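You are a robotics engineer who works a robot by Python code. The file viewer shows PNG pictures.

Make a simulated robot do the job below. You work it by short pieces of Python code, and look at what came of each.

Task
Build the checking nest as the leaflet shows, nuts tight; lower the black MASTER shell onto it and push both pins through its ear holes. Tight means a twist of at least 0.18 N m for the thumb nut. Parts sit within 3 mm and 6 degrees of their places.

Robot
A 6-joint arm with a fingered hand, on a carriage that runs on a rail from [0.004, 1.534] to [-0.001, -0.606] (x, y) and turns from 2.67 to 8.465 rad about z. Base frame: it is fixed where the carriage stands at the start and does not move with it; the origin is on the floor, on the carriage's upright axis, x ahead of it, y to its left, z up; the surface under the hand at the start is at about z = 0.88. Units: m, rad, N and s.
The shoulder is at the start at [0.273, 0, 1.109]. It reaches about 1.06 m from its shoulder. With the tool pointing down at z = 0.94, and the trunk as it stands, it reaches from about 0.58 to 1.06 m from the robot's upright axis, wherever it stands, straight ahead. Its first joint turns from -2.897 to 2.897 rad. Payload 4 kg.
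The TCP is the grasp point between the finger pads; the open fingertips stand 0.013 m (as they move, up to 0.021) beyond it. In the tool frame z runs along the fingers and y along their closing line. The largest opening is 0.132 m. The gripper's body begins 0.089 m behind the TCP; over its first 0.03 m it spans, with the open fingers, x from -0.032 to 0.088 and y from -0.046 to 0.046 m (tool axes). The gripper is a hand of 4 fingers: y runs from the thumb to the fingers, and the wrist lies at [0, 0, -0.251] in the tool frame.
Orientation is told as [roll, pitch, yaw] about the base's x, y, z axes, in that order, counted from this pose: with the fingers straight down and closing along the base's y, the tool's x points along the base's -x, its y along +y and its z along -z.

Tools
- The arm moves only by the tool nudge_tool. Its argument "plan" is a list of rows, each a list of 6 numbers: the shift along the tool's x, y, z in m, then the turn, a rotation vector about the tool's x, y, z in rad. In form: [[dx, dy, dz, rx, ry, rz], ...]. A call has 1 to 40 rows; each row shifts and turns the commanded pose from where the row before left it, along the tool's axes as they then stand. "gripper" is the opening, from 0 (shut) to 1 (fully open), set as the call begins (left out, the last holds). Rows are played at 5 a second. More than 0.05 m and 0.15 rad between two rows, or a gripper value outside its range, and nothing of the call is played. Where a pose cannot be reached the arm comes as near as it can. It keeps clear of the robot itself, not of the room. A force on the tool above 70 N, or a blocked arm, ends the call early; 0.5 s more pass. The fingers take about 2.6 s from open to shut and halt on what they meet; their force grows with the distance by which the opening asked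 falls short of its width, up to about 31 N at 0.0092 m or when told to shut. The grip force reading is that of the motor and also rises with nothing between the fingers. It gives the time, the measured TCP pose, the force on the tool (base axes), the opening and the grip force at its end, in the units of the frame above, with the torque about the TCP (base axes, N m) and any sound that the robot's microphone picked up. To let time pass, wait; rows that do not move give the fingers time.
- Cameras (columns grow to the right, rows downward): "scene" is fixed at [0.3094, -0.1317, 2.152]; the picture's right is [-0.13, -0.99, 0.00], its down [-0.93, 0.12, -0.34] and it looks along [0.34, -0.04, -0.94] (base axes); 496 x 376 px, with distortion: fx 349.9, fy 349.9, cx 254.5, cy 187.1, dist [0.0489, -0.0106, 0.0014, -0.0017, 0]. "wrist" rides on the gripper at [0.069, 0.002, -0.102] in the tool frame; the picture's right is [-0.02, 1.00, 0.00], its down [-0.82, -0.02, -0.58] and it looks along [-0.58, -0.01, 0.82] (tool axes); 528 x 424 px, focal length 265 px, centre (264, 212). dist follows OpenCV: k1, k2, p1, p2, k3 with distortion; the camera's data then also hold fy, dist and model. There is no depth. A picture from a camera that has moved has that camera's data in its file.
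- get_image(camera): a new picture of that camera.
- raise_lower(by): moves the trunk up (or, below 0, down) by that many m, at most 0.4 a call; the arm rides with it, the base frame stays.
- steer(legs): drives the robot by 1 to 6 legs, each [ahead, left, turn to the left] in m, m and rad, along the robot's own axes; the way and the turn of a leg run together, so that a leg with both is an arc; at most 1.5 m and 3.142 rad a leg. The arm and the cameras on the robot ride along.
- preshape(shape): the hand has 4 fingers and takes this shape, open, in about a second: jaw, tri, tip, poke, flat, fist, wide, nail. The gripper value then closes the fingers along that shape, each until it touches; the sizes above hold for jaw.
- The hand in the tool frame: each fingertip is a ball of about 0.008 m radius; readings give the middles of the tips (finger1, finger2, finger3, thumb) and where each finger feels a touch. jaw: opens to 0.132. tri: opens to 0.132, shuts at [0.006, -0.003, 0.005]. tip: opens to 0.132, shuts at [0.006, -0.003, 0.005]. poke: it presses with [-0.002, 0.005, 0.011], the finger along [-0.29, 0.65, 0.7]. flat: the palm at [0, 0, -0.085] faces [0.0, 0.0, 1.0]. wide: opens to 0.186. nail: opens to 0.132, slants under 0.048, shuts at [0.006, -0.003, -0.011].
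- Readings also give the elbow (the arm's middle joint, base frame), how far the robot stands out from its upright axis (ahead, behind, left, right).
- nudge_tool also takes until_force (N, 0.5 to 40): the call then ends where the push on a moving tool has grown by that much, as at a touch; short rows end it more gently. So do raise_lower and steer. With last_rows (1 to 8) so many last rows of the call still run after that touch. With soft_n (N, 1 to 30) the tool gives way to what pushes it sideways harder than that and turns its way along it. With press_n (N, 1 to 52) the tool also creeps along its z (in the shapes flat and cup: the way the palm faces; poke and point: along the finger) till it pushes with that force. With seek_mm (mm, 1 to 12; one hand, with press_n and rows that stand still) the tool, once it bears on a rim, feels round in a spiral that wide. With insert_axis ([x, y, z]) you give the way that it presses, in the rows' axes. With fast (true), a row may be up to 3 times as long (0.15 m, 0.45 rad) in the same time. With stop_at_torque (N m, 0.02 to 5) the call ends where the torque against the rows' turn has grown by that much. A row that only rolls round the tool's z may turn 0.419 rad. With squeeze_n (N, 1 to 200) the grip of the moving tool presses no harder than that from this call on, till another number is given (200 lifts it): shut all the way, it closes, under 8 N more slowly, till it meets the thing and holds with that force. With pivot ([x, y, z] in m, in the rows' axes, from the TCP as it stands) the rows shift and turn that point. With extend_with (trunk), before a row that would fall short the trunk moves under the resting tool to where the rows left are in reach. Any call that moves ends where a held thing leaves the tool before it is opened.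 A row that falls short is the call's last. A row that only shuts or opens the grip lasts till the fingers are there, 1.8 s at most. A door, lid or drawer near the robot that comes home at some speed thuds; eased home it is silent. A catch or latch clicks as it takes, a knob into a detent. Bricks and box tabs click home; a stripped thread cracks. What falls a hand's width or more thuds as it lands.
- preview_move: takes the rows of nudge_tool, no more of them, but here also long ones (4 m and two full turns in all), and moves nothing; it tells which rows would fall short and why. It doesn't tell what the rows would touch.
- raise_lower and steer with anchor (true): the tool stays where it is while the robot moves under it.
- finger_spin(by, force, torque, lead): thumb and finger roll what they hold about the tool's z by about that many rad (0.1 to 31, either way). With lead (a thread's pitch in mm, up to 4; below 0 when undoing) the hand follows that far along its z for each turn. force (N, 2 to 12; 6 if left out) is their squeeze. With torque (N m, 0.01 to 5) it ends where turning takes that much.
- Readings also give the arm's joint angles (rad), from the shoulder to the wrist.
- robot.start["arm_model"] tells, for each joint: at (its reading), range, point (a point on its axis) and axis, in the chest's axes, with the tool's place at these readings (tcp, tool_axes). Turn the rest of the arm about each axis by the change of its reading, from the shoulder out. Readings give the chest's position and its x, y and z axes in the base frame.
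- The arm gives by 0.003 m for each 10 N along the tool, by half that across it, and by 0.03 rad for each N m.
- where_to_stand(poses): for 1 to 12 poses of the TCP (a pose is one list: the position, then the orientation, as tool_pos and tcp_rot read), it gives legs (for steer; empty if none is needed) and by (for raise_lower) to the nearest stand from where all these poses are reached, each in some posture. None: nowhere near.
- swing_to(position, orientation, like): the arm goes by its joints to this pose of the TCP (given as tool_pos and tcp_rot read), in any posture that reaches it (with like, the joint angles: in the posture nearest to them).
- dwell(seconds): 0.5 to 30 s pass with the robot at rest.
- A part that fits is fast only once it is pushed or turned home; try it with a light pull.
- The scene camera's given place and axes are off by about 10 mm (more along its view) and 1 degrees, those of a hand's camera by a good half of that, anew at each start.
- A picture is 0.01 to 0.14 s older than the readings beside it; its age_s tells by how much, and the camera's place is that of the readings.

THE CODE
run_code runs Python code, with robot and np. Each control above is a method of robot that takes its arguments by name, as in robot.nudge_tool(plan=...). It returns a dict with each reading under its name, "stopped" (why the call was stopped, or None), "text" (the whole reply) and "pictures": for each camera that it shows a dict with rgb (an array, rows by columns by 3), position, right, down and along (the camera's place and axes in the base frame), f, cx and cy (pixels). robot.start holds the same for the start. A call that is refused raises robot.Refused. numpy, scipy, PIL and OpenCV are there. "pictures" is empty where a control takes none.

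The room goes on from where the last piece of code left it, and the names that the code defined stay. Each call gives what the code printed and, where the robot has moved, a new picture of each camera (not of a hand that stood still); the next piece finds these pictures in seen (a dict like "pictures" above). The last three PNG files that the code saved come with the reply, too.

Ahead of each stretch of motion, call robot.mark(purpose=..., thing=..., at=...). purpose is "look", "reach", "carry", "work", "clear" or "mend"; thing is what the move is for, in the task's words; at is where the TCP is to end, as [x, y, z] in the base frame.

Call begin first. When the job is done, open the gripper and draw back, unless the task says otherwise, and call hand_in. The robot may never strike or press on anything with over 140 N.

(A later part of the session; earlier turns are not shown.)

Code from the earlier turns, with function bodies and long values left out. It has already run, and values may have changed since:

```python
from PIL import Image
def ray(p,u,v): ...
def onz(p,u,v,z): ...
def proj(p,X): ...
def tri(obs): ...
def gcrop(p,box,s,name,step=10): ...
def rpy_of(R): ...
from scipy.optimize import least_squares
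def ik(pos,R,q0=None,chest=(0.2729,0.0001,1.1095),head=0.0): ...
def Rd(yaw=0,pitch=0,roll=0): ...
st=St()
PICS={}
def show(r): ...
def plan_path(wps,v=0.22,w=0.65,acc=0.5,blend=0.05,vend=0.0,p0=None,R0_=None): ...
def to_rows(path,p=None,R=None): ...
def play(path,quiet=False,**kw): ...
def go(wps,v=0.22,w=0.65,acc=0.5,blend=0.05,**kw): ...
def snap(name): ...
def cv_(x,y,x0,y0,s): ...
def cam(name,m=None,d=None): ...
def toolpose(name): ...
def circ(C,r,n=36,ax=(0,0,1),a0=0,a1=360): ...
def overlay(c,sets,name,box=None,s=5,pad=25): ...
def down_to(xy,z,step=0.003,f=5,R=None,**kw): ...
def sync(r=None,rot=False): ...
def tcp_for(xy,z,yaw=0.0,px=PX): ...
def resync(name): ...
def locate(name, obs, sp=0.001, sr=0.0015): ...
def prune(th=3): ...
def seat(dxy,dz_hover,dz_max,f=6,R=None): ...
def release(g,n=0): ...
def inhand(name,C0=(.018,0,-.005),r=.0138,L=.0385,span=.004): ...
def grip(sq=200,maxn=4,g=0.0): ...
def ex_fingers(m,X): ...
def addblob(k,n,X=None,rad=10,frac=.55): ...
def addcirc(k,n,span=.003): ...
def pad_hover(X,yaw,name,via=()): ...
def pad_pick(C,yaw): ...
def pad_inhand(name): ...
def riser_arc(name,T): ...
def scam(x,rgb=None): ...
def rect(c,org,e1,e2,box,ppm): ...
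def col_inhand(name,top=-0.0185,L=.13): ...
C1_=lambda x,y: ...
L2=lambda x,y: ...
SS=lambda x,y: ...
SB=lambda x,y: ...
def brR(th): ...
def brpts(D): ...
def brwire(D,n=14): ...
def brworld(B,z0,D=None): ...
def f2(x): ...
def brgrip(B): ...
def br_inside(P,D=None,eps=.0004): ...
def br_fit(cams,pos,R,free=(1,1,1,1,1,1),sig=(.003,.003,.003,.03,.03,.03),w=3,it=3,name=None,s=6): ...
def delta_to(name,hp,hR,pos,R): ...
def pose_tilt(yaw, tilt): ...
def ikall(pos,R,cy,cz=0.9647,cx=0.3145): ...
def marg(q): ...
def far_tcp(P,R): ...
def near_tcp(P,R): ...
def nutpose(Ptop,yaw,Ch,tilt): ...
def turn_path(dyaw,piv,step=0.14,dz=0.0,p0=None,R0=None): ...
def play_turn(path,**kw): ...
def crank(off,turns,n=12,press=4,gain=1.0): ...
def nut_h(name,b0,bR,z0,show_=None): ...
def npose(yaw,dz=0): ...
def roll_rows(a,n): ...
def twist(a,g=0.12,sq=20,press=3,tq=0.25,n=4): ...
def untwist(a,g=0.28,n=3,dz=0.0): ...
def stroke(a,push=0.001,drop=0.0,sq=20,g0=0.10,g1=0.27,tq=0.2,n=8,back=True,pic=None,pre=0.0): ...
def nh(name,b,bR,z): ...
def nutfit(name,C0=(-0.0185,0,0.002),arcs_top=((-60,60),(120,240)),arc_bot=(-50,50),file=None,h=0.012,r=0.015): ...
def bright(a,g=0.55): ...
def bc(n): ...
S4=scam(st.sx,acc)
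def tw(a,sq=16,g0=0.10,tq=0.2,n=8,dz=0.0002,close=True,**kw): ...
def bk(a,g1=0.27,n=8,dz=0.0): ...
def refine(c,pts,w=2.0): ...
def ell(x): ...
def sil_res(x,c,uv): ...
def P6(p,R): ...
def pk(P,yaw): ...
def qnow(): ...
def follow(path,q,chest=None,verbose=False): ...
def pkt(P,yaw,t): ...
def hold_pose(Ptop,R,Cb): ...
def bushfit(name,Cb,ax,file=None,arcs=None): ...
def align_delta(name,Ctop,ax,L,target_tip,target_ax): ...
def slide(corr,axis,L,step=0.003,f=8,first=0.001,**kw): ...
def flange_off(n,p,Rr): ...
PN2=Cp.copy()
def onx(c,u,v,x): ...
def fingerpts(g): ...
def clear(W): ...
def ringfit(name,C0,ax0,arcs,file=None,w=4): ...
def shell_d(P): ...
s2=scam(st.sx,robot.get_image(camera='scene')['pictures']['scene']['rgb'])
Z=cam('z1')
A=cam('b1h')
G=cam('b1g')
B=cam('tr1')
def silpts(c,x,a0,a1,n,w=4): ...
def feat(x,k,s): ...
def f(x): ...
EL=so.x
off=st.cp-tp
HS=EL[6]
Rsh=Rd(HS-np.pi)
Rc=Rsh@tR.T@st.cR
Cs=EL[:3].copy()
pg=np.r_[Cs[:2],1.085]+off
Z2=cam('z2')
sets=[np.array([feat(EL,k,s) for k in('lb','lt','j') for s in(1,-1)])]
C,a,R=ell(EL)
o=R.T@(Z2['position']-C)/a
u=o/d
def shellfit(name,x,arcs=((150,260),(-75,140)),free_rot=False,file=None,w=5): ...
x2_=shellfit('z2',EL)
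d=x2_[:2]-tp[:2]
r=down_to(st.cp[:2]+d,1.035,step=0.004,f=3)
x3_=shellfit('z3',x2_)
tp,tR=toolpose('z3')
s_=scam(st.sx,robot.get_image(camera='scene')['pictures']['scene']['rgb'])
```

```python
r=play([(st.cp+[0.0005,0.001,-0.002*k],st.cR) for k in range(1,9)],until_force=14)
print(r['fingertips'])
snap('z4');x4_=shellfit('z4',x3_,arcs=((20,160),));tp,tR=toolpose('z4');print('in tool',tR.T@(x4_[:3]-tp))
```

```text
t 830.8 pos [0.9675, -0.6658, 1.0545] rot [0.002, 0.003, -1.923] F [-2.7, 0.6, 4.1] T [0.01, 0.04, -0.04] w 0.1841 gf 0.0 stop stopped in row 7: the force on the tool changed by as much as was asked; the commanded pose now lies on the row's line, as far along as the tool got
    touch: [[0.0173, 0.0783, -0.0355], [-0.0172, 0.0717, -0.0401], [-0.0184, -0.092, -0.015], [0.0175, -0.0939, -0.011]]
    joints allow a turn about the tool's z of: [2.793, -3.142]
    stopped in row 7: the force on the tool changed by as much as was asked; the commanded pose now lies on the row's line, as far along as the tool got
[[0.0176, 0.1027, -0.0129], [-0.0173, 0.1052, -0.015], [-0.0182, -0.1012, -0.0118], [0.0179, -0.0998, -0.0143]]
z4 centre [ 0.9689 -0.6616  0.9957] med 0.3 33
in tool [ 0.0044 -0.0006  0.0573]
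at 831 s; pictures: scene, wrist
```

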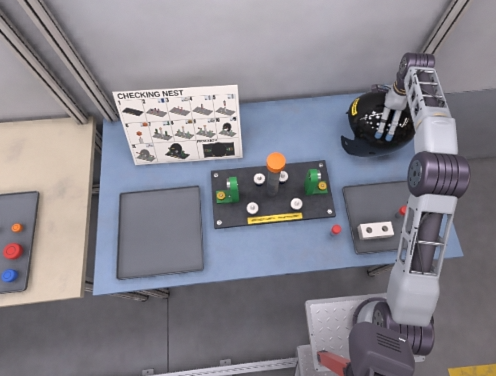

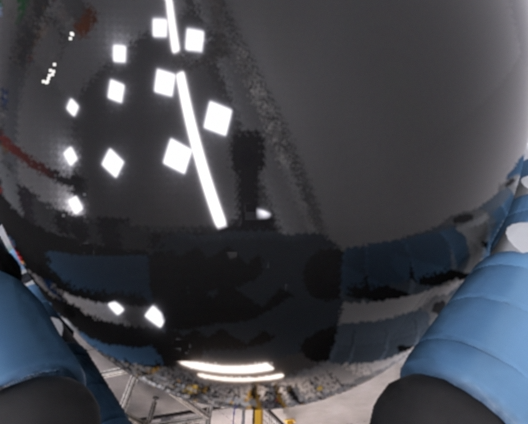

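```python
r=robot.nudge_tool(plan=[[0]*6]*3,gripper=0.0,squeeze_n=200,press_n=8);st.last=r;show(r);sync();print(r['fingertips'])
snap('z5');x5_=shellfit('z5',x4_,arcs=((20,160),));tp,tR=toolpose('z5');print('in tool',tR.T@(x5_[:3]-tp))
Image.fromarray(bright(PICS['z5']['rgb'])).resize((1056,848),Image.BICUBIC).save('a.png')
```

```text
t 831.8 pos [0.9675, -0.6659, 1.0549] rot [0.001, -0.004, -1.925] F [-2.8, 0.3, 9.9] T [0.07, 0.08, 0.01] w 0.1844 gf 4.6 stop None
    mean force: [-2.36, -0.63, 8.32]
    touch: [[0.0186, 0.076, -0.0349], [-0.0172, 0.0774, -0.0345], [-0.0176, -0.091, -0.0138], [0.0173, -0.095, -0.0115]]
    joints allow a turn about the tool's z of: [2.793, -3.142]
[[0.018, 0.1022, -0.0135], [-0.0176, 0.1029, -0.0124], [-0.0182, -0.1012, -0.0118], [0.0178, -0.0988, -0.0132]]
z5 centre [ 0.969  -0.6622  0.9956] med 0.24 35
in tool [ 0.0044 -0.0003  0.0578]
at 832 s; pictures: scene, wrist, a.png
```

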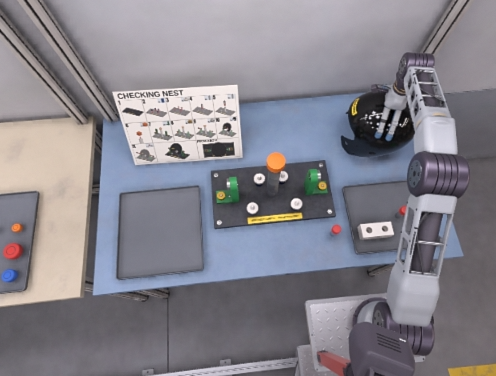

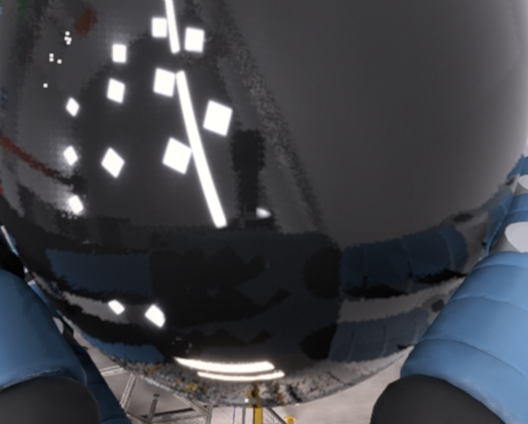

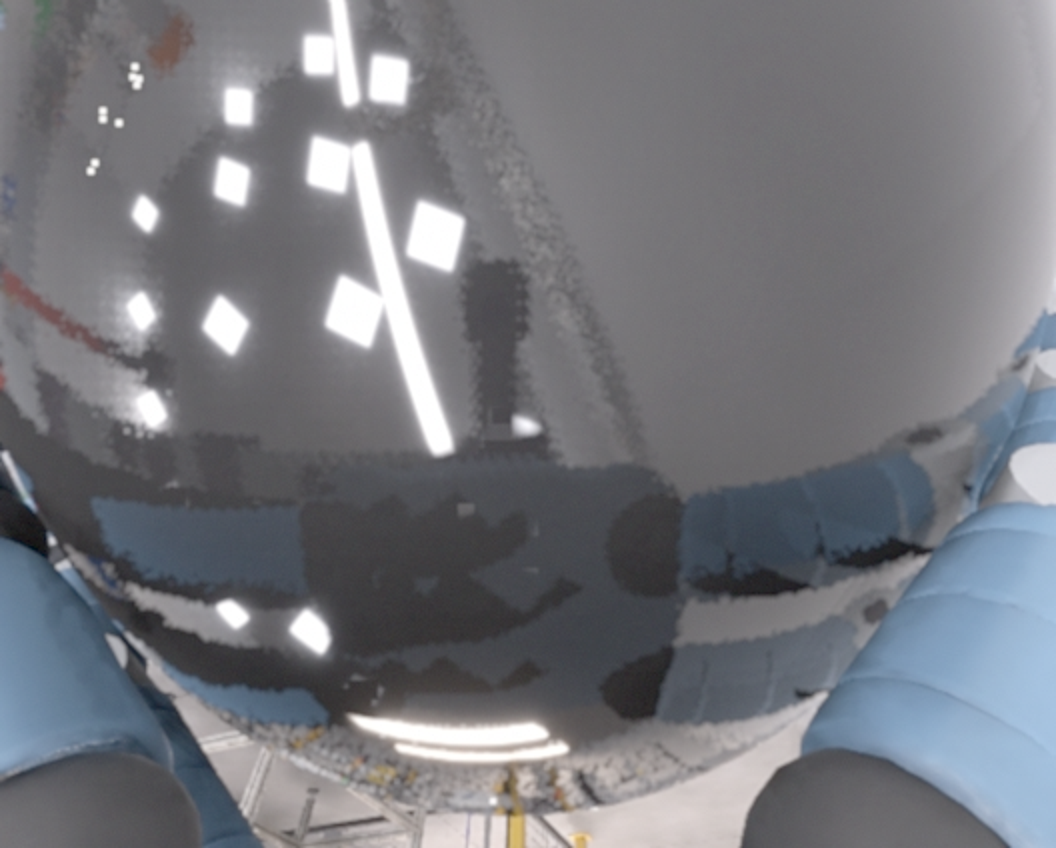

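```python
r=robot.nudge_tool(plan=[[0]*6]*5);st.last=r;show(r);print(r['fingertips'])
```

```text
t 832.9 pos [0.9676, -0.6659, 1.055] rot [0.003, -0.004, -1.925] F [-2.7, 0.5, 8.7] T [0.12, 0.07, 0.01] w 0.1845 gf 5.2 stop None
    mean force: [-3.26, -0.14, 8.99]
    touch: [[0.0171, 0.0774, -0.0352], [-0.0172, 0.0759, -0.0377], [-0.0178, -0.0922, -0.014], [0.0185, -0.0952, -0.0107]]
    joints allow a turn about the tool's z of: [2.793, -3.142]
[[0.018, 0.1022, -0.0135], [-0.0178, 0.102, -0.013], [-0.0182, -0.1012, -0.0118], [0.0178, -0.0988, -0.0132]]
at 833 s; pictures: scene, wrist
```

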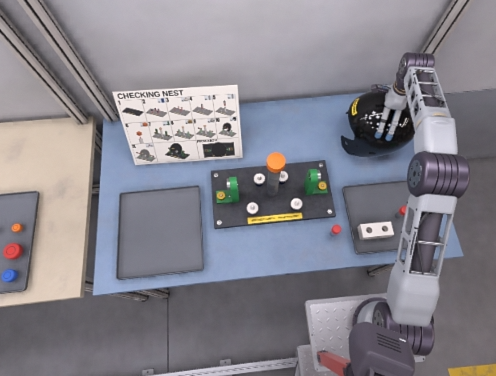

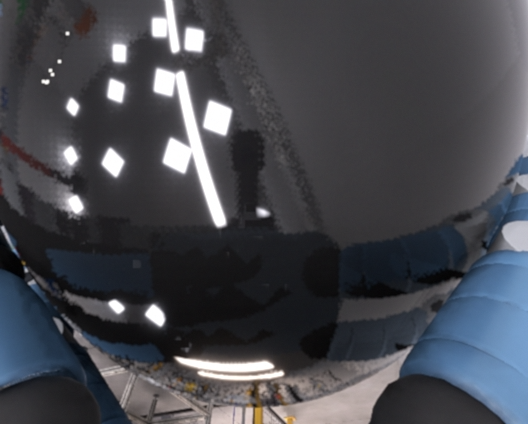

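```python
robot.mark(purpose='carry',thing='MASTER shell',at=[0.77,-0.238,1.12])
for i in range(3):
    r=robot.nudge_tool(plan=[[0,0,-0.001,0,0,0]]*2+[[0]*6]*2);st.last=r;show(r);print(r['fingertips'])
    if r['stopped']: break
```

```text
t 833.9 pos [0.9676, -0.665, 1.0551] rot [0.001, -0.002, -1.923] F [-2.2, -2.5, 4.1] T [0.11, 0.04, 0.04] w 0.1835 gf 5.1 stop None
    mean force: [-2.48, -0.89, 3.96]
    touch: [[0.0182, 0.093, -0.0151], [-0.017, 0.0778, -0.0332], [-0.0186, -0.0921, -0.0133], [0.0183, -0.0938, -0.0098]]
    joints allow a turn about the tool's z of: [2.793, -3.142]
[[0.018, 0.1007, -0.0119], [-0.0169, 0.1015, -0.0127], [-0.0179, -0.0999, -0.0104], [0.0191, -0.0985, -0.0122]]
t 834.8 pos [0.9679, -0.6656, 1.0562] rot [0.001, -0.002, -1.925] F [-2.9, 1.4, 3.4] T [0.01, 0.01, 0.0] w 0.1835 gf 4.5 stop None
    mean force: [-2.85, 0.6, 3.49]
    touch: [[0.0183, 0.0933, -0.013], [-0.0167, 0.0774, -0.0342], [-0.0179, -0.0908, -0.0129], [0.0184, -0.0929, -0.0093]]
    joints allow a turn about the tool's z of: [2.793, -3.142]
[[0.018, 0.1007, -0.0119], [-0.0169, 0.1015, -0.0127], [-0.0179, -0.0999, -0.0104], [0.0182, -0.0992, -0.0115]]
t 835.9 pos [0.9679, -0.6658, 1.057] rot [0.001, -0.004, -1.925] F [-0.2, 0.7, 1.9] T [0.02, 0.03, -0.04] w 0.182 gf 5.0 stop None
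    mean force: [-0.68, 0.5, 1.36]
    touch: [[0.0172, 0.0781, -0.0318], [-0.0164, 0.0925, -0.0117], [-0.0176, -0.09, -0.0117], [0.018, -0.0933, -0.009]]
    joints allow a turn about the tool's z of: [2.793, -3.142]
[[0.0186, 0.1012, -0.0112], [-0.0183, 0.1004, -0.0119], [-0.018, -0.0989, -0.0099], [0.0189, -0.0976, -0.012]]
at 836 s; pictures: scene, wrist
```

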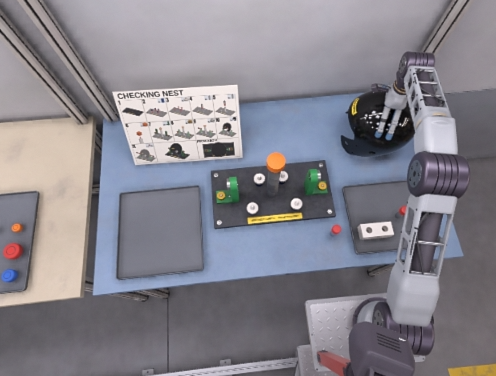

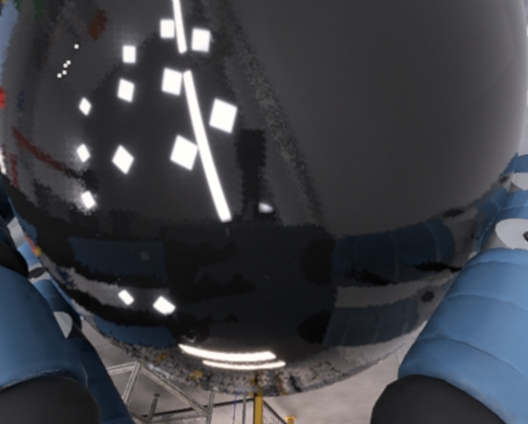

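```python
r=robot.nudge_tool(plan=[[0]*6]*4,gripper=0.85,squeeze_n=30);st.last=r;show(r);print(r['fingertips'])
```

```text
t 836.8 pos [0.9678, -0.6658, 1.0571] rot [0.001, -0.004, -1.925] F [-0.2, 0.2, 1.4] T [0.01, -0.04, -0.05] w 0.1815 gf 4.6 stop None
    mean force: [-0.33, 0.24, 2.09]
    touch: [[0.018, 0.0943, -0.0121], [-0.0168, 0.0943, -0.0128], [-0.0181, -0.0909, -0.0111], [0.0177, -0.0919, -0.0095]]
    joints allow a turn about the tool's z of: [2.793, -3.142]
[[0.0173, 0.1001, -0.0107], [-0.0183, 0.1004, -0.0119], [-0.018, -0.0989, -0.0099], [0.0189, -0.0976, -0.012]]
at 837 s; pictures: scene, wrist
```

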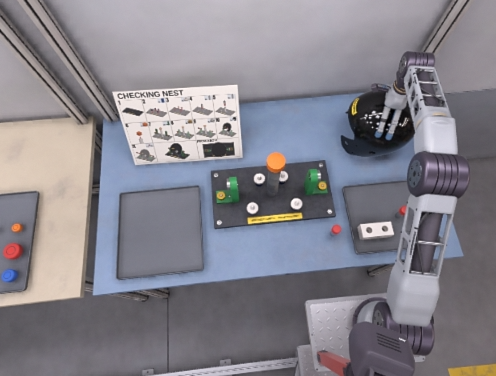

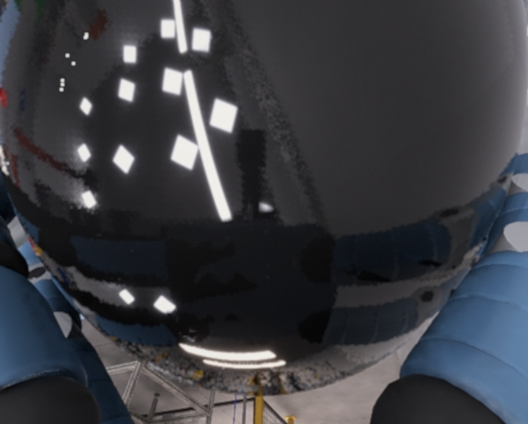

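```python
def hit(c,u,v,x=EL,far=False,shrink=0.0):
    C,a,R=ell(x);a=a-shrink;o,d=ray(c,u,v);o2=R.T@(o-C)/a;d2=R.T@d/a;A_=d2@d2;B_=o2@d2;D=B_*B_-A_*(o2@o2-1)
    t=(-B_+(1 if far else -1)*np.sqrt(max(D,0)))/A_;return R.T@(o+t*d-C)
print('brow A',[hit(A,*p).round(3).tolist() for p in[(172,322),(190,331),(208,340),(225,348),(245,359),(260,370)]])
print('brow Z',[hit(Z,*p).round(3).tolist() for p in[(268,100),(290,87.5),(310,78),(330,73.5),(350,72.7),(370,75.5),(385,81)]])
print('side edge A',[hit(A,*p).round(3).tolist() for p in[(165,290),(161,300),(160,316),(185,279),(205,270)]])
print('side edge B',[hit(B,*p).round(3).tolist() for p in[(355.5,322),(356,330),(362,316),(371,311),(365,333)]])
print('wall',onz(Z,457,5,0.88),onz(Z,454.5,180,0.88),'post',onz(Z,432,193,0.88))
# rough centre of mass
rng=np.random.default_rng(0);u=rng.normal(size=(200000,3));u/=np.linalg.norm(u,axis=1)[:,None];a=EL[3:6];P=u*a;w=np.linalg.norm(u/a,axis=1)
face=(P[:,0]>0.078)&(P[:,2]<0.04)&(P[:,2]>-0.015-(P[:,0]-0.08)*1.05);bot=P[:,2]<-0.108;fr=(P[:,0]>0.04)&(np.abs(P[:,1])<0.054)&(P[:,2]<0)
k=~(face|bot|fr);w=w*k*np.where((P[:,0]>0.03)&(P[:,2]<-0.05),1.4,1);print('COM',(P*w[:,None]).sum(0)/w.sum(),'area',4*np.pi*np.prod(a)*w.mean())
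```

```text
brow A [[0.093, 0.076, 0.022], [0.105, 0.062, 0.029], [0.115, 0.045, 0.033], [0.121, 0.028, 0.036], [0.125, 0.003, 0.038], [0.121, -0.026, 0.037]]
brow Z [[0.101, 0.068, 0.023], [0.114, 0.047, 0.032], [0.122, 0.029, 0.033], [0.125, 0.011, 0.034], [0.126, -0.007, 0.035], [0.123, -0.026, 0.033], [0.117, -0.041, 0.031]]
side edge A [[0.079, 0.088, -0.015], [0.08, 0.089, -0.002], [0.083, 0.085, 0.016], [0.091, 0.075, -0.033], [0.098, 0.056, -0.056]]
side edge B [[0.082, 0.086, -0.019], [0.079, 0.089, -0.005], [0.095, 0.07, -0.036], [0.115, 0.041, -0.06], [0.09, 0.081, -0.003]]
wall [ 1.1882 -0.5573  0.88  ] [ 1.1881 -0.8213  0.88  ] post [ 1.1503 -0.8353  0.88  ]
COM [-0.0166  0.0001  0.0157] area 0.1541925424441378
at 837 s; pictures: none, as the robot has not moved
```

```python
robot.mark(purpose='mend',thing='MASTER shell',at=[0.968,-0.664,1.055])
ang=np.radians(98.5);n=16
prof=np.sin(np.linspace(0.25,np.pi-0.25,n))**0.5;prof=prof/prof.sum()*ang;print(prof.max())
rows=[[0,0,0.002,0,0,0],[0,0,0.001,0,0,0]]+[[0,0,0,0,0,float(-a_)] for a_ in prof]
r=robot.nudge_tool(plan=rows,pivot=[0.003,0,0],press_n=8);st.last=r;show(r);print(r['fingertips']);sync(rot=True)
snap('z6')
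s_=scam(st.sx,robot.get_image(camera='scene')['pictures']['scene']['rgb']);S6=s_
x6=EL.copy();x6[6]=np.radians(168)
def shell_overlay(c,x,file,box,s):
    C,a,R=ell(x);o=R.T@(c['position']-C)/a;d=np.linalg.norm(o);u=o/d
    overlay(dict(c,rgb=bright(c['rgb'])),[np.array([feat(x,k,s_) for k in('lb','lt','j','e') for s_ in(1,-1)]),(circ(u/d,np.sqrt(1-1/d**2),100,u)*a)@R.T+C],file,box=box,s=s)
shell_overlay(S6,x6,'b.png',(325,65,445,185),8)
```

```text
0.13066207033299293
t 840.9 pos [0.9738, -0.6649, 1.0547] rot [0.002, -0.003, -0.22] F [0.8, -0.7, 8.8] T [-0.01, 0.06, -0.37] w 0.1818 gf 4.5 stop None
    touch: [[0.0182, 0.096, -0.0099], [-0.0174, 0.0911, -0.0147], [-0.0183, -0.0921, -0.0117], [0.0183, -0.0936, -0.009]]
    joints allow a turn about the tool's z of: [4.538, -1.396]
[[0.0182, 0.1018, -0.0124], [-0.0179, 0.1021, -0.0121], [-0.018, -0.0989, -0.0099], [0.0192, -0.0988, -0.0117]]
b.png box (325, 65, 445, 185) s 8
at 841 s; pictures: scene, wrist, b.png
```

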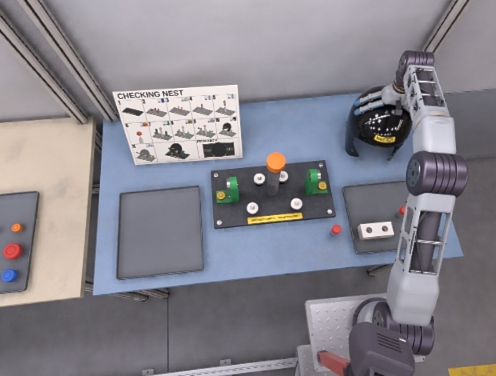

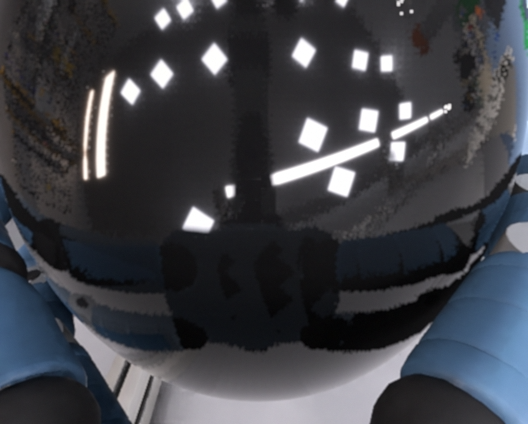

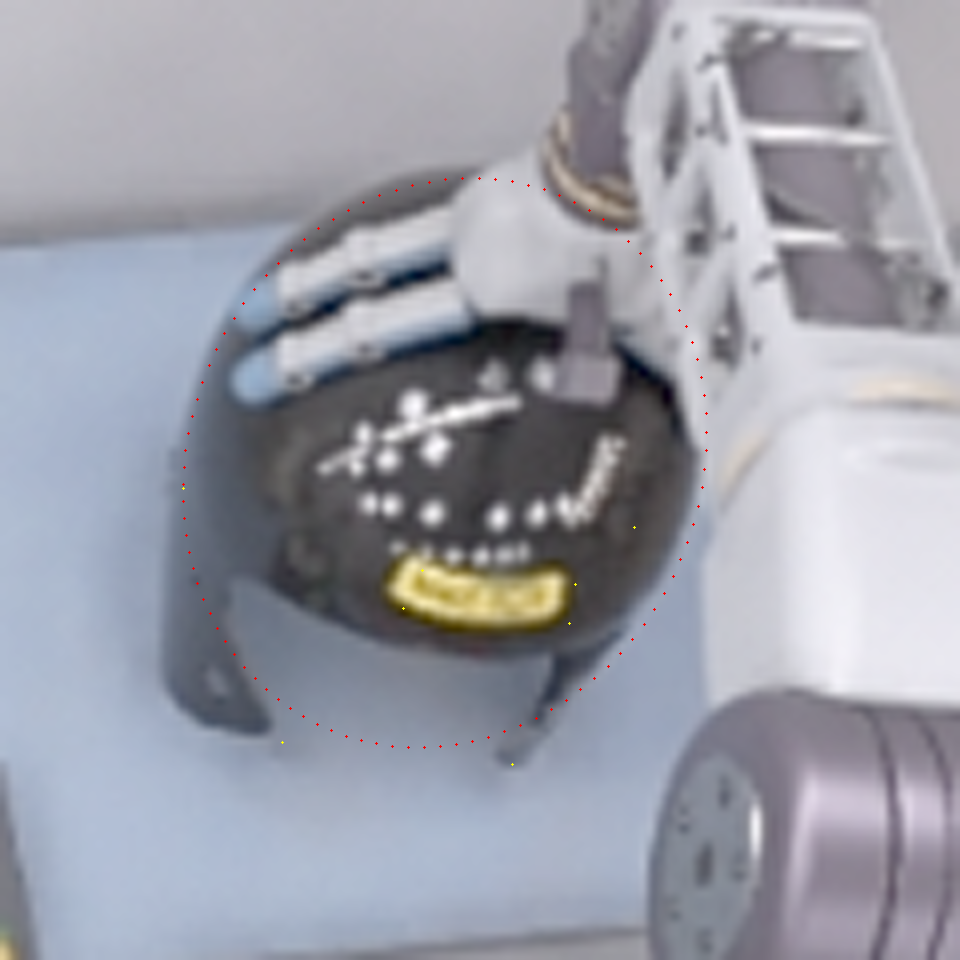

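```python
def shellpose(x,obs,sils=(),free=(1,1,0,1),sig=(0.02,0.02,0.01,0.2)):
    x=x.copy();sg=np.where(free,sig,1e-6)
    def mk(d): y=x.copy();y[:3]+=d[:3];y[6]+=d[3];return y
    def f(d):
        y=mk(d);return np.r_[np.concatenate([proj(c,feat(y,k,s))[0]-[u,v] for k,s,c,u,v in obs]+[sil_res(y,c,uv) for c,uv in sils]),d/sg]
    so=least_squares(f,np.zeros(4),x_scale=[.001]*3+[.01],loss='soft_l1',f_scale=.7);y=mk(so.x)
    print('shell',y[:3],'head',np.degrees(y[6]).round(1),'res',so.fun[:2*len(obs)].round(1),'med',np.median(np.abs(so.fun)).round(2));return y
o6=[('j',1,S6,*cv_(510,768,325,65,8)),('j',-1,S6,*cv_(271,730,325,65,8)),('lb',1,S6,*cv_(559,615,325,65,8)),('lb',-1,S6,*cv_(388,594,325,65,8)),('lt',1,S6,*cv_(569,572,325,65,8)),('lt',-1,S6,*cv_(407,556,325,65,8))]
x6=shellpose(x6,o6)
xx=shellfit('z6',x6,arcs=((20,160),))
# point model of hand and shell
def handpts(yt):
    out=[];zt=0.005 if yt<0.075 else 0.005-(yt-0.074)*0.63
    ym=0.051+(yt-0.0344)*0.40;yd=yt+0.0125-max(0,yt-0.0344)*0.33
    for x in(0.018,-0.018):
        for s in(1,-1):
            ch=np.array([(x,s*yt,zt),(x,s*yd,zt-0.0225),(x,s*ym,zt*0.5-0.051),(x,s*0.032,-0.097)])
            for i in range(3): out+=[(q,0.011) for q in np.linspace(ch[i],ch[i+1],5)]
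    for z in np.linspace(-0.092,-0.14,5):
        for x in(-0.027,0.027):
            for y in(-0.038,0,0.038): out.append((np.array([x,y,z]),0.008))
    for z in np.linspace(-0.15,-0.25,6): out.append((np.array([0,0,z]),0.036))
    out.append((np.array([0,0,-0.251]),0.055))
    for x in(0.05,0.072): out.append((np.array([x,0,-0.106]),0.018))
    return np.array([o[0] for o in out]),np.array([o[1] for o in out])
u=np.random.default_rng(1).normal(size=(60000,3));u/=np.linalg.norm(u,axis=1)[:,None];Pm=u*(EL[3:6]-0.002)
brow=0.035-0.012*(np.abs(Pm[:,1])/0.07)**2
face=(Pm[:,0]>0.081)&(Pm[:,2]<brow);SP=Pm[~face&(Pm[:,2]>-0.10)]
jaw=[np.array(a_)*(1-t)+np.array(b_)*t for a_,b_ in[((0.08,0.088,-0.015),(0.1,0.074,-0.04)),((0.1,0.074,-0.04),(0.121,0.053,-0.058)),((0.121,0.053,-0.058),(0.11,0.058,-0.095)),((0.11,0.058,-0.095),(0.066,0.091,-0.115))] for t in np.linspace(0,1,10)]
SP=np.r_[SP,jaw,np.array(jaw)*[1,-1,1]]
from scipy.spatial import cKDTree
KT=cKDTree(SP)
def hclear(p,R,x,yt,part=False):
    P,rad=handpts(yt);C,a,Rs_=ell(x);W=p+P@R.T;d=KT.query((W-C)@Rs_)[0]-rad
    pin=min((np.hypot(np.maximum(np.linalg.norm(W[:,:2]-q[:2],axis=1)-0.015,0),np.maximum(W[:,2]-0.966,0))-rad).min() for q in(PN2,np.array([0.592,-0.439])))
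    return (d[:60].min(),d[60:].min(),(W[:,2]-rad).min(),pin)
def spose(x,fx,z,tilt,lat=0):
    C,a,R=ell(x);return (C+R@[fx,lat,z],pose_tilt(x[6]-np.pi,np.radians(tilt)))
for fx,z,t in[(0.17,0.0,-65),(0.12,-0.012,-72),(0.07,-0.015,-82),(0.02,-0.008,-92),(-0.034,0.008,-98),(-0.034,0.014,-98)]:
    print(fx,z,t,np.round(hclear(*spose(x6,fx,z,t),x6,0.05),3))
print('spread',np.round(hclear(*spose(x6,-0.034,0.012,-98),x6,0.092),3))
```

```text
shell [ 0.9727 -0.6655  0.9949] head 165.6 res [-1.1 -1.2  0.1 -0.2 -0.1  0.1  0.5  0.1 -0.5  0.6  0.7  0.2] med 0.19
z6 centre [ 0.9743 -0.6654  0.9947] med 0.36 33
0.17 0.0 -65 [0.036 0.114 0.956 0.074]
0.12 -0.012 -72 [0.013 0.068 0.929 0.076]
0.07 -0.015 -82 [0.007 0.027 0.905 0.048]
0.02 -0.008 -92 [0.014 0.008 0.893 0.049]
-0.034 0.008 -98 [0.038 0.009 0.899 0.082]
-0.034 0.014 -98 [0.036 0.004 0.905 0.082]
spread [0.002 0.006 0.903 0.082]
at 841 s; pictures: none, as the robot has not moved
```

```python
x6[:2]=[0.9735,-0.6655]
q0=qnow();print(q0);CHA=(0.2722,-0.5193,1.1095)
yaw_=x6[6]-np.pi
pA_,RA_=spose(x6,0.17,0.0,-65)
W_=pA_+RA_@[0,0,-0.251];print('wrist az',np.degrees(np.arctan2(W_[1]-CHA[1],W_[0]-CHA[0])),'yaw',np.degrees(yaw_))
p1=st.cp+[-0.01,0.002,0.085]
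wps=[(p1,st.cR),spose(x6,0.15,0.14,-15),spose(x6,0.19,0.05,-48),(pA_,RA_)]+[spose(x6,*q) for q in[(0.12,-0.012,-72),(0.07,-0.015,-82),(0.02,-0.007,-92),(-0.034,0.010,-98)]]
path=plan_path(wps,v=0.24,w=0.7,blend=0.04);Q,info=follow(path,q0,CHA);print(info,len(path));print(Q.round(2))
print(robot.preview_move(plan=to_rows(path))['text'])
```

```text
[ 0.195  0.836  0.993  0.002  1.311 -1.559]
wrist az -8.511592265272249 yaw -14.401790861956119
{'err': np.float64(0.0), 'marg': [2.66, 1.11, 0.05, 2.46, 0.54, 1.1], 'step': np.float64(0.76), 'j5min': np.float64(0.14)} 19
[[ 0.2   0.84  0.99  0.    1.31 -1.56]
 [ 0.21  0.83  0.98  0.    1.33 -1.56]
 [ 0.21  0.81  0.95  0.    1.38 -1.56]
 [ 0.2   0.76  0.94  0.    1.43 -1.56]
 [ 0.2   0.6   1.2  -0.    1.26 -1.54]
 [ 0.2   0.43  1.49 -0.01  1.06 -1.52]
 [ 0.19  0.3   1.72 -0.02  0.88 -1.5 ]
 [ 0.18  0.21  1.91 -0.04  0.65 -1.47]
 [ 0.17  0.17  2.08 -0.09  0.4  -1.42]
 [ 0.17  0.15  2.23 -0.36  0.14 -1.14]
 [ 0.16  0.16  2.36  0.4  -0.17 -1.9 ]
 [ 0.15  0.23  2.46  0.17 -0.46 -1.67]
 [ 0.15  0.36  2.51  0.13 -0.77 -1.61]
 [ 0.15  0.51  2.5   0.11 -1.03 -1.59]
 [ 0.16  0.63  2.41  0.09 -1.17 -1.58]
 [ 0.17  0.75  2.3   0.09 -1.32 -1.58]
 [ 0.17  0.84  2.18  0.08 -1.42 -1.58]
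 [ 0.18  0.91  2.05  0.07 -1.46 -1.58]
 [ 0.18  0.94  1.97  0.07 -1.46 -1.59]
 [ 0.19  0.95  1.94  0.07 -1.46 -1.59]]
would fall short: row 10, 11, 12, 13, 14, 15, 16, 17 (row 10: the arm can't take that pose from this posture; short by 0.018 m and 0.105 rad; another posture of the arm reaches the last pose; with extend_with the robot looks for a place from which the rows are in reach)
fingertips at the last pose, as now bent (base frame): [[1.019, -0.573, 0.981], [1.015, -0.571, 1.017], [0.969, -0.767, 1.018], [0.972, -0.766, 0.981]]
at 841 s; pictures: scene, wrist
```

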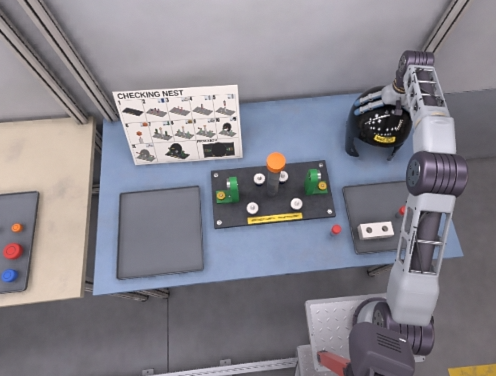

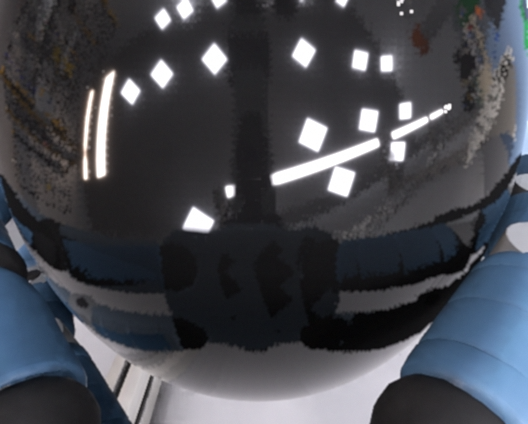

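```python
def inplane(p,tilt,chest,q0):
    yaw=np.arctan2(p[1]-chest[1],p[0]-chest[0])
    for k in range(4):
        R=pose_tilt(yaw,np.radians(tilt));q,e=ik(p,R,q0,chest=chest)
        pw=p+R@[0,0,-0.251];yaw=np.arctan2(pw[1]-chest[1],pw[0]-chest[0])
    return (p,pose_tilt(yaw,np.radians(tilt)))
best=None
for dy in(0.0,):
    wps=[(st.cp+[-0.012,0.002,0.08],st.cR),inplane(spose(x6,0.14,0.135,0)[0],-14,CHA,q0),inplane(spose(x6,0.165,0.06,0)[0],-38,CHA,q0),inplane(spose(x6,0.16,0.003,0)[0],-60,CHA,q0)]
    ins=[spose(x6,*q) for q in[(0.12,-0.012,-72),(0.07,-0.015,-82),(0.02,-0.007,-92),(-0.034,0.010,-98)]]
    path=plan_path(wps,v=0.2,w=0.55,blend=0.04);path2=plan_path(ins,v=0.12,w=0.4,p0=path[-1][0],R0_=path[-1][1])
    Q,info=follow(path+path2,q0,CHA);print(info,len(path));print(Q[:len(path)+2].round(2))
    print(robot.preview_move(plan=to_rows(path+path2))['text'])
print([np.round(hclear(p_,R_,x6,0.101),3).tolist() for p_,R_ in path])
```

```text
{'err': np.float64(0.0), 'marg': [2.66, 1.11, 0.09, 2.77, 0.54, 1.41], 'step': np.float64(0.25), 'j5min': np.float64(0.11)} 15
[[ 0.2   0.84  0.99  0.    1.31 -1.56]
 [ 0.21  0.83  0.98  0.    1.33 -1.56]
 [ 0.21  0.8   0.96  0.    1.38 -1.56]
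 [ 0.21  0.76  0.97  0.    1.42 -1.56]
 [ 0.2   0.62  1.19  0.    1.27 -1.56]
 [ 0.2   0.47  1.44  0.    1.09 -1.57]
 [ 0.2   0.35  1.64  0.    0.93 -1.57]
 [ 0.19  0.27  1.81  0.    0.75 -1.57]
 [ 0.19  0.23  1.95  0.    0.55 -1.57]
 [ 0.19  0.21  2.08  0.    0.34 -1.57]
 [ 0.19  0.2   2.2  -0.    0.12 -1.57]
 [ 0.19  0.22  2.29  0.   -0.11 -1.57]
 [ 0.19  0.27  2.37  0.   -0.34 -1.57]
 [ 0.19  0.34  2.43  0.   -0.57 -1.57]
 [ 0.19  0.4   2.47  0.   -0.75 -1.57]
 [ 0.19  0.42  2.48  0.   -0.81 -1.57]
 [ 0.19  0.45  2.47  0.02 -0.86 -1.58]]
every row is in reach
fingertips at the last pose, as now bent (base frame): [[1.019, -0.573, 0.982], [1.015, -0.571, 1.017], [0.969, -0.767, 1.018], [0.972, -0.766, 0.981]]
[[0.002, 0.027, 1.065, 0.302], [0.019, 0.054, 1.093, 0.309], [0.039, 0.083, 1.123, 0.312], [0.05, 0.097, 1.133, 0.294], [0.059, 0.107, 1.13, 0.262], [0.071, 0.12, 1.126, 0.233], [0.077, 0.126, 1.113, 0.209], [0.072, 0.121, 1.093, 0.188], [0.068, 0.117, 1.071, 0.169], [0.065, 0.113, 1.05, 0.15], [0.062, 0.11, 1.031, 0.124], [0.058, 0.106, 1.013, 0.102], [0.055, 0.103, 0.995, 0.085], [0.054, 0.101, 0.978, 0.077], [0.054, 0.101, 0.971, 0.075]]
at 841 s; pictures: scene, wrist
```

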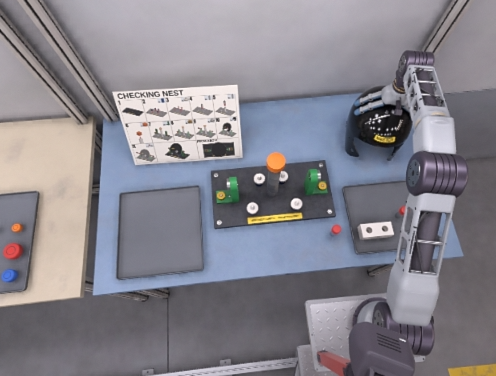

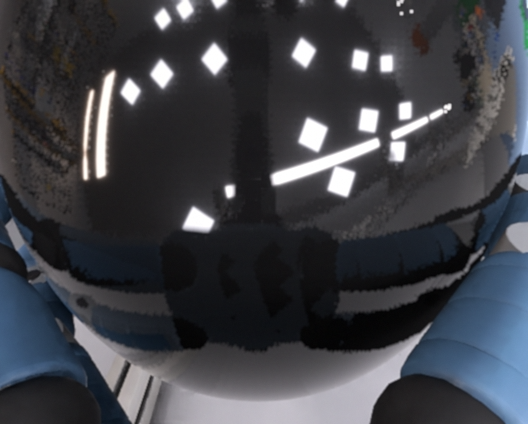

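```python
robot.mark(purpose='reach',thing='MASTER shell',at=spose(x6,-0.034,0.01,-98)[0].tolist())
path=[(st.cp+[0,0,0.004],st.cR)]+path
r=play(path,gripper=1.0);print(qnow())
snap('z7');resync('z7');Z7=cam('z7')
shell_overlay(Z7,x6,'a.png',(0,0,528,424),3)
S7=scam(st.sx,robot.get_image(camera='scene')['pictures']['scene']['rgb']);shell_overlay(S7,x6,'b.png',(325,65,445,185),8)
```

```text
t 843.8 pos [0.8125, -0.6273, 1.0501] rot [-0.012, -0.666, -0.177] F [-0.4, -0.3, 0.4] T [0.0, -0.01, 0.0] w 0.1848 gf 0.0 stop None
    out of reach, approached as far as the arm can: row 12 (row 12: the arm can't take that pose from this posture; short by 0.01 m and 0.052 rad)
    joints allow a turn about the tool's z of: [6.283, -2.618]
[ 0.185  0.209  2.251  0.14   0.012 -1.724]
a.png box (0, 0, 528, 424) s 3
b.png box (325, 65, 445, 185) s 8
at 844 s; pictures: scene, wrist, a.png, b.png
```

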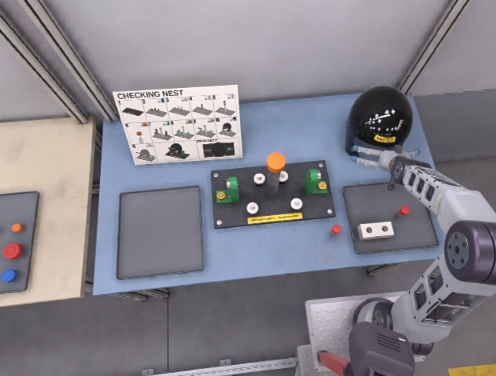

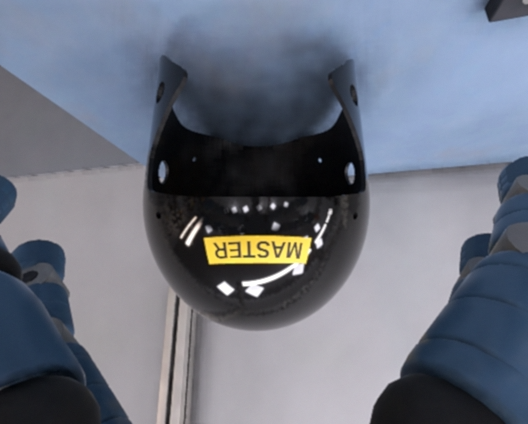

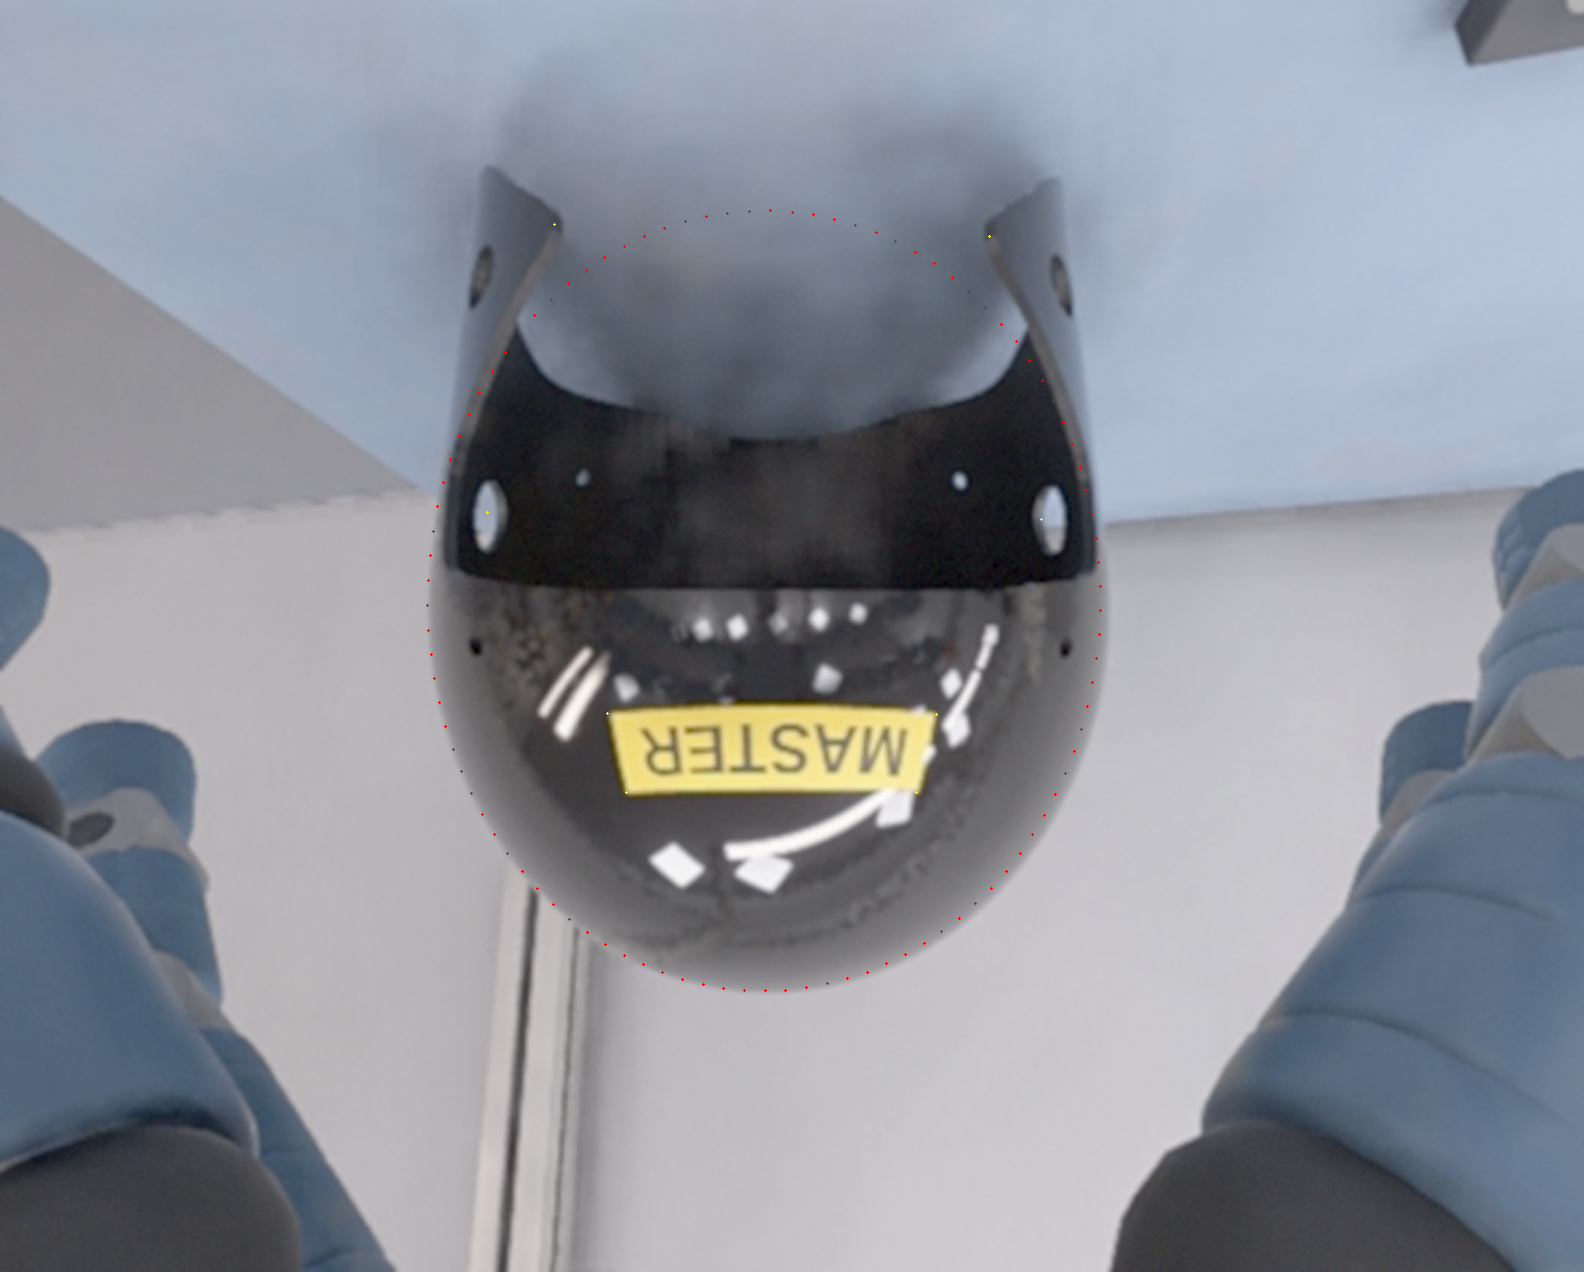

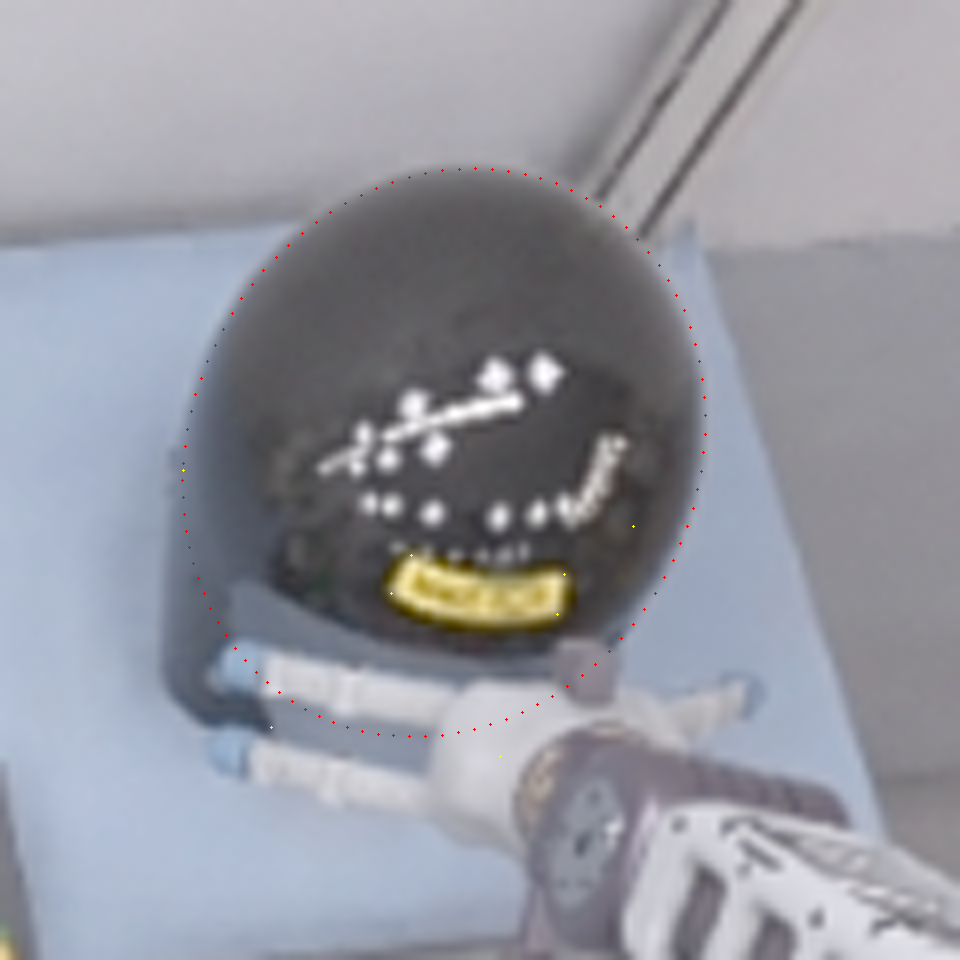

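```python
def handview(S,name,file=None,s=12,half=30):
    tp,tR=toolpose(name);uc=proj(S,tp+tR@[0,0,-0.14])[0].astype(int);box=(uc[0]-half,uc[1]-half,uc[0]+half,uc[1]+half)
    ax=np.array([[0,0,z] for z in np.arange(-0.25,0.001,0.025)]);top=np.array([[-0.035,0,z] for z in np.arange(-0.2,-0.08,0.02)]);top2=np.array([[-0.06,0,z] for z in np.arange(-0.2,-0.08,0.02)]);cm=np.array([[0.069,0,-0.102]])
    im=overlay(S,[tp+X@tR.T for X in(ax,top,top2,cm)],None,box=box,s=s)
    return im
Image.fromarray(np.concatenate([handview(S7,'z7'),handview(s2,'y14')],1)).save('a.png')
Image.fromarray(np.concatenate([handview(S6,'z6'),handview(S4,'w3')],1)).save('b.png')
gcrop(bc('z2'),(180,100,330,290),6,'c.png')
```

```text
at 844 s; pictures: a.png, b.png, c.png
```

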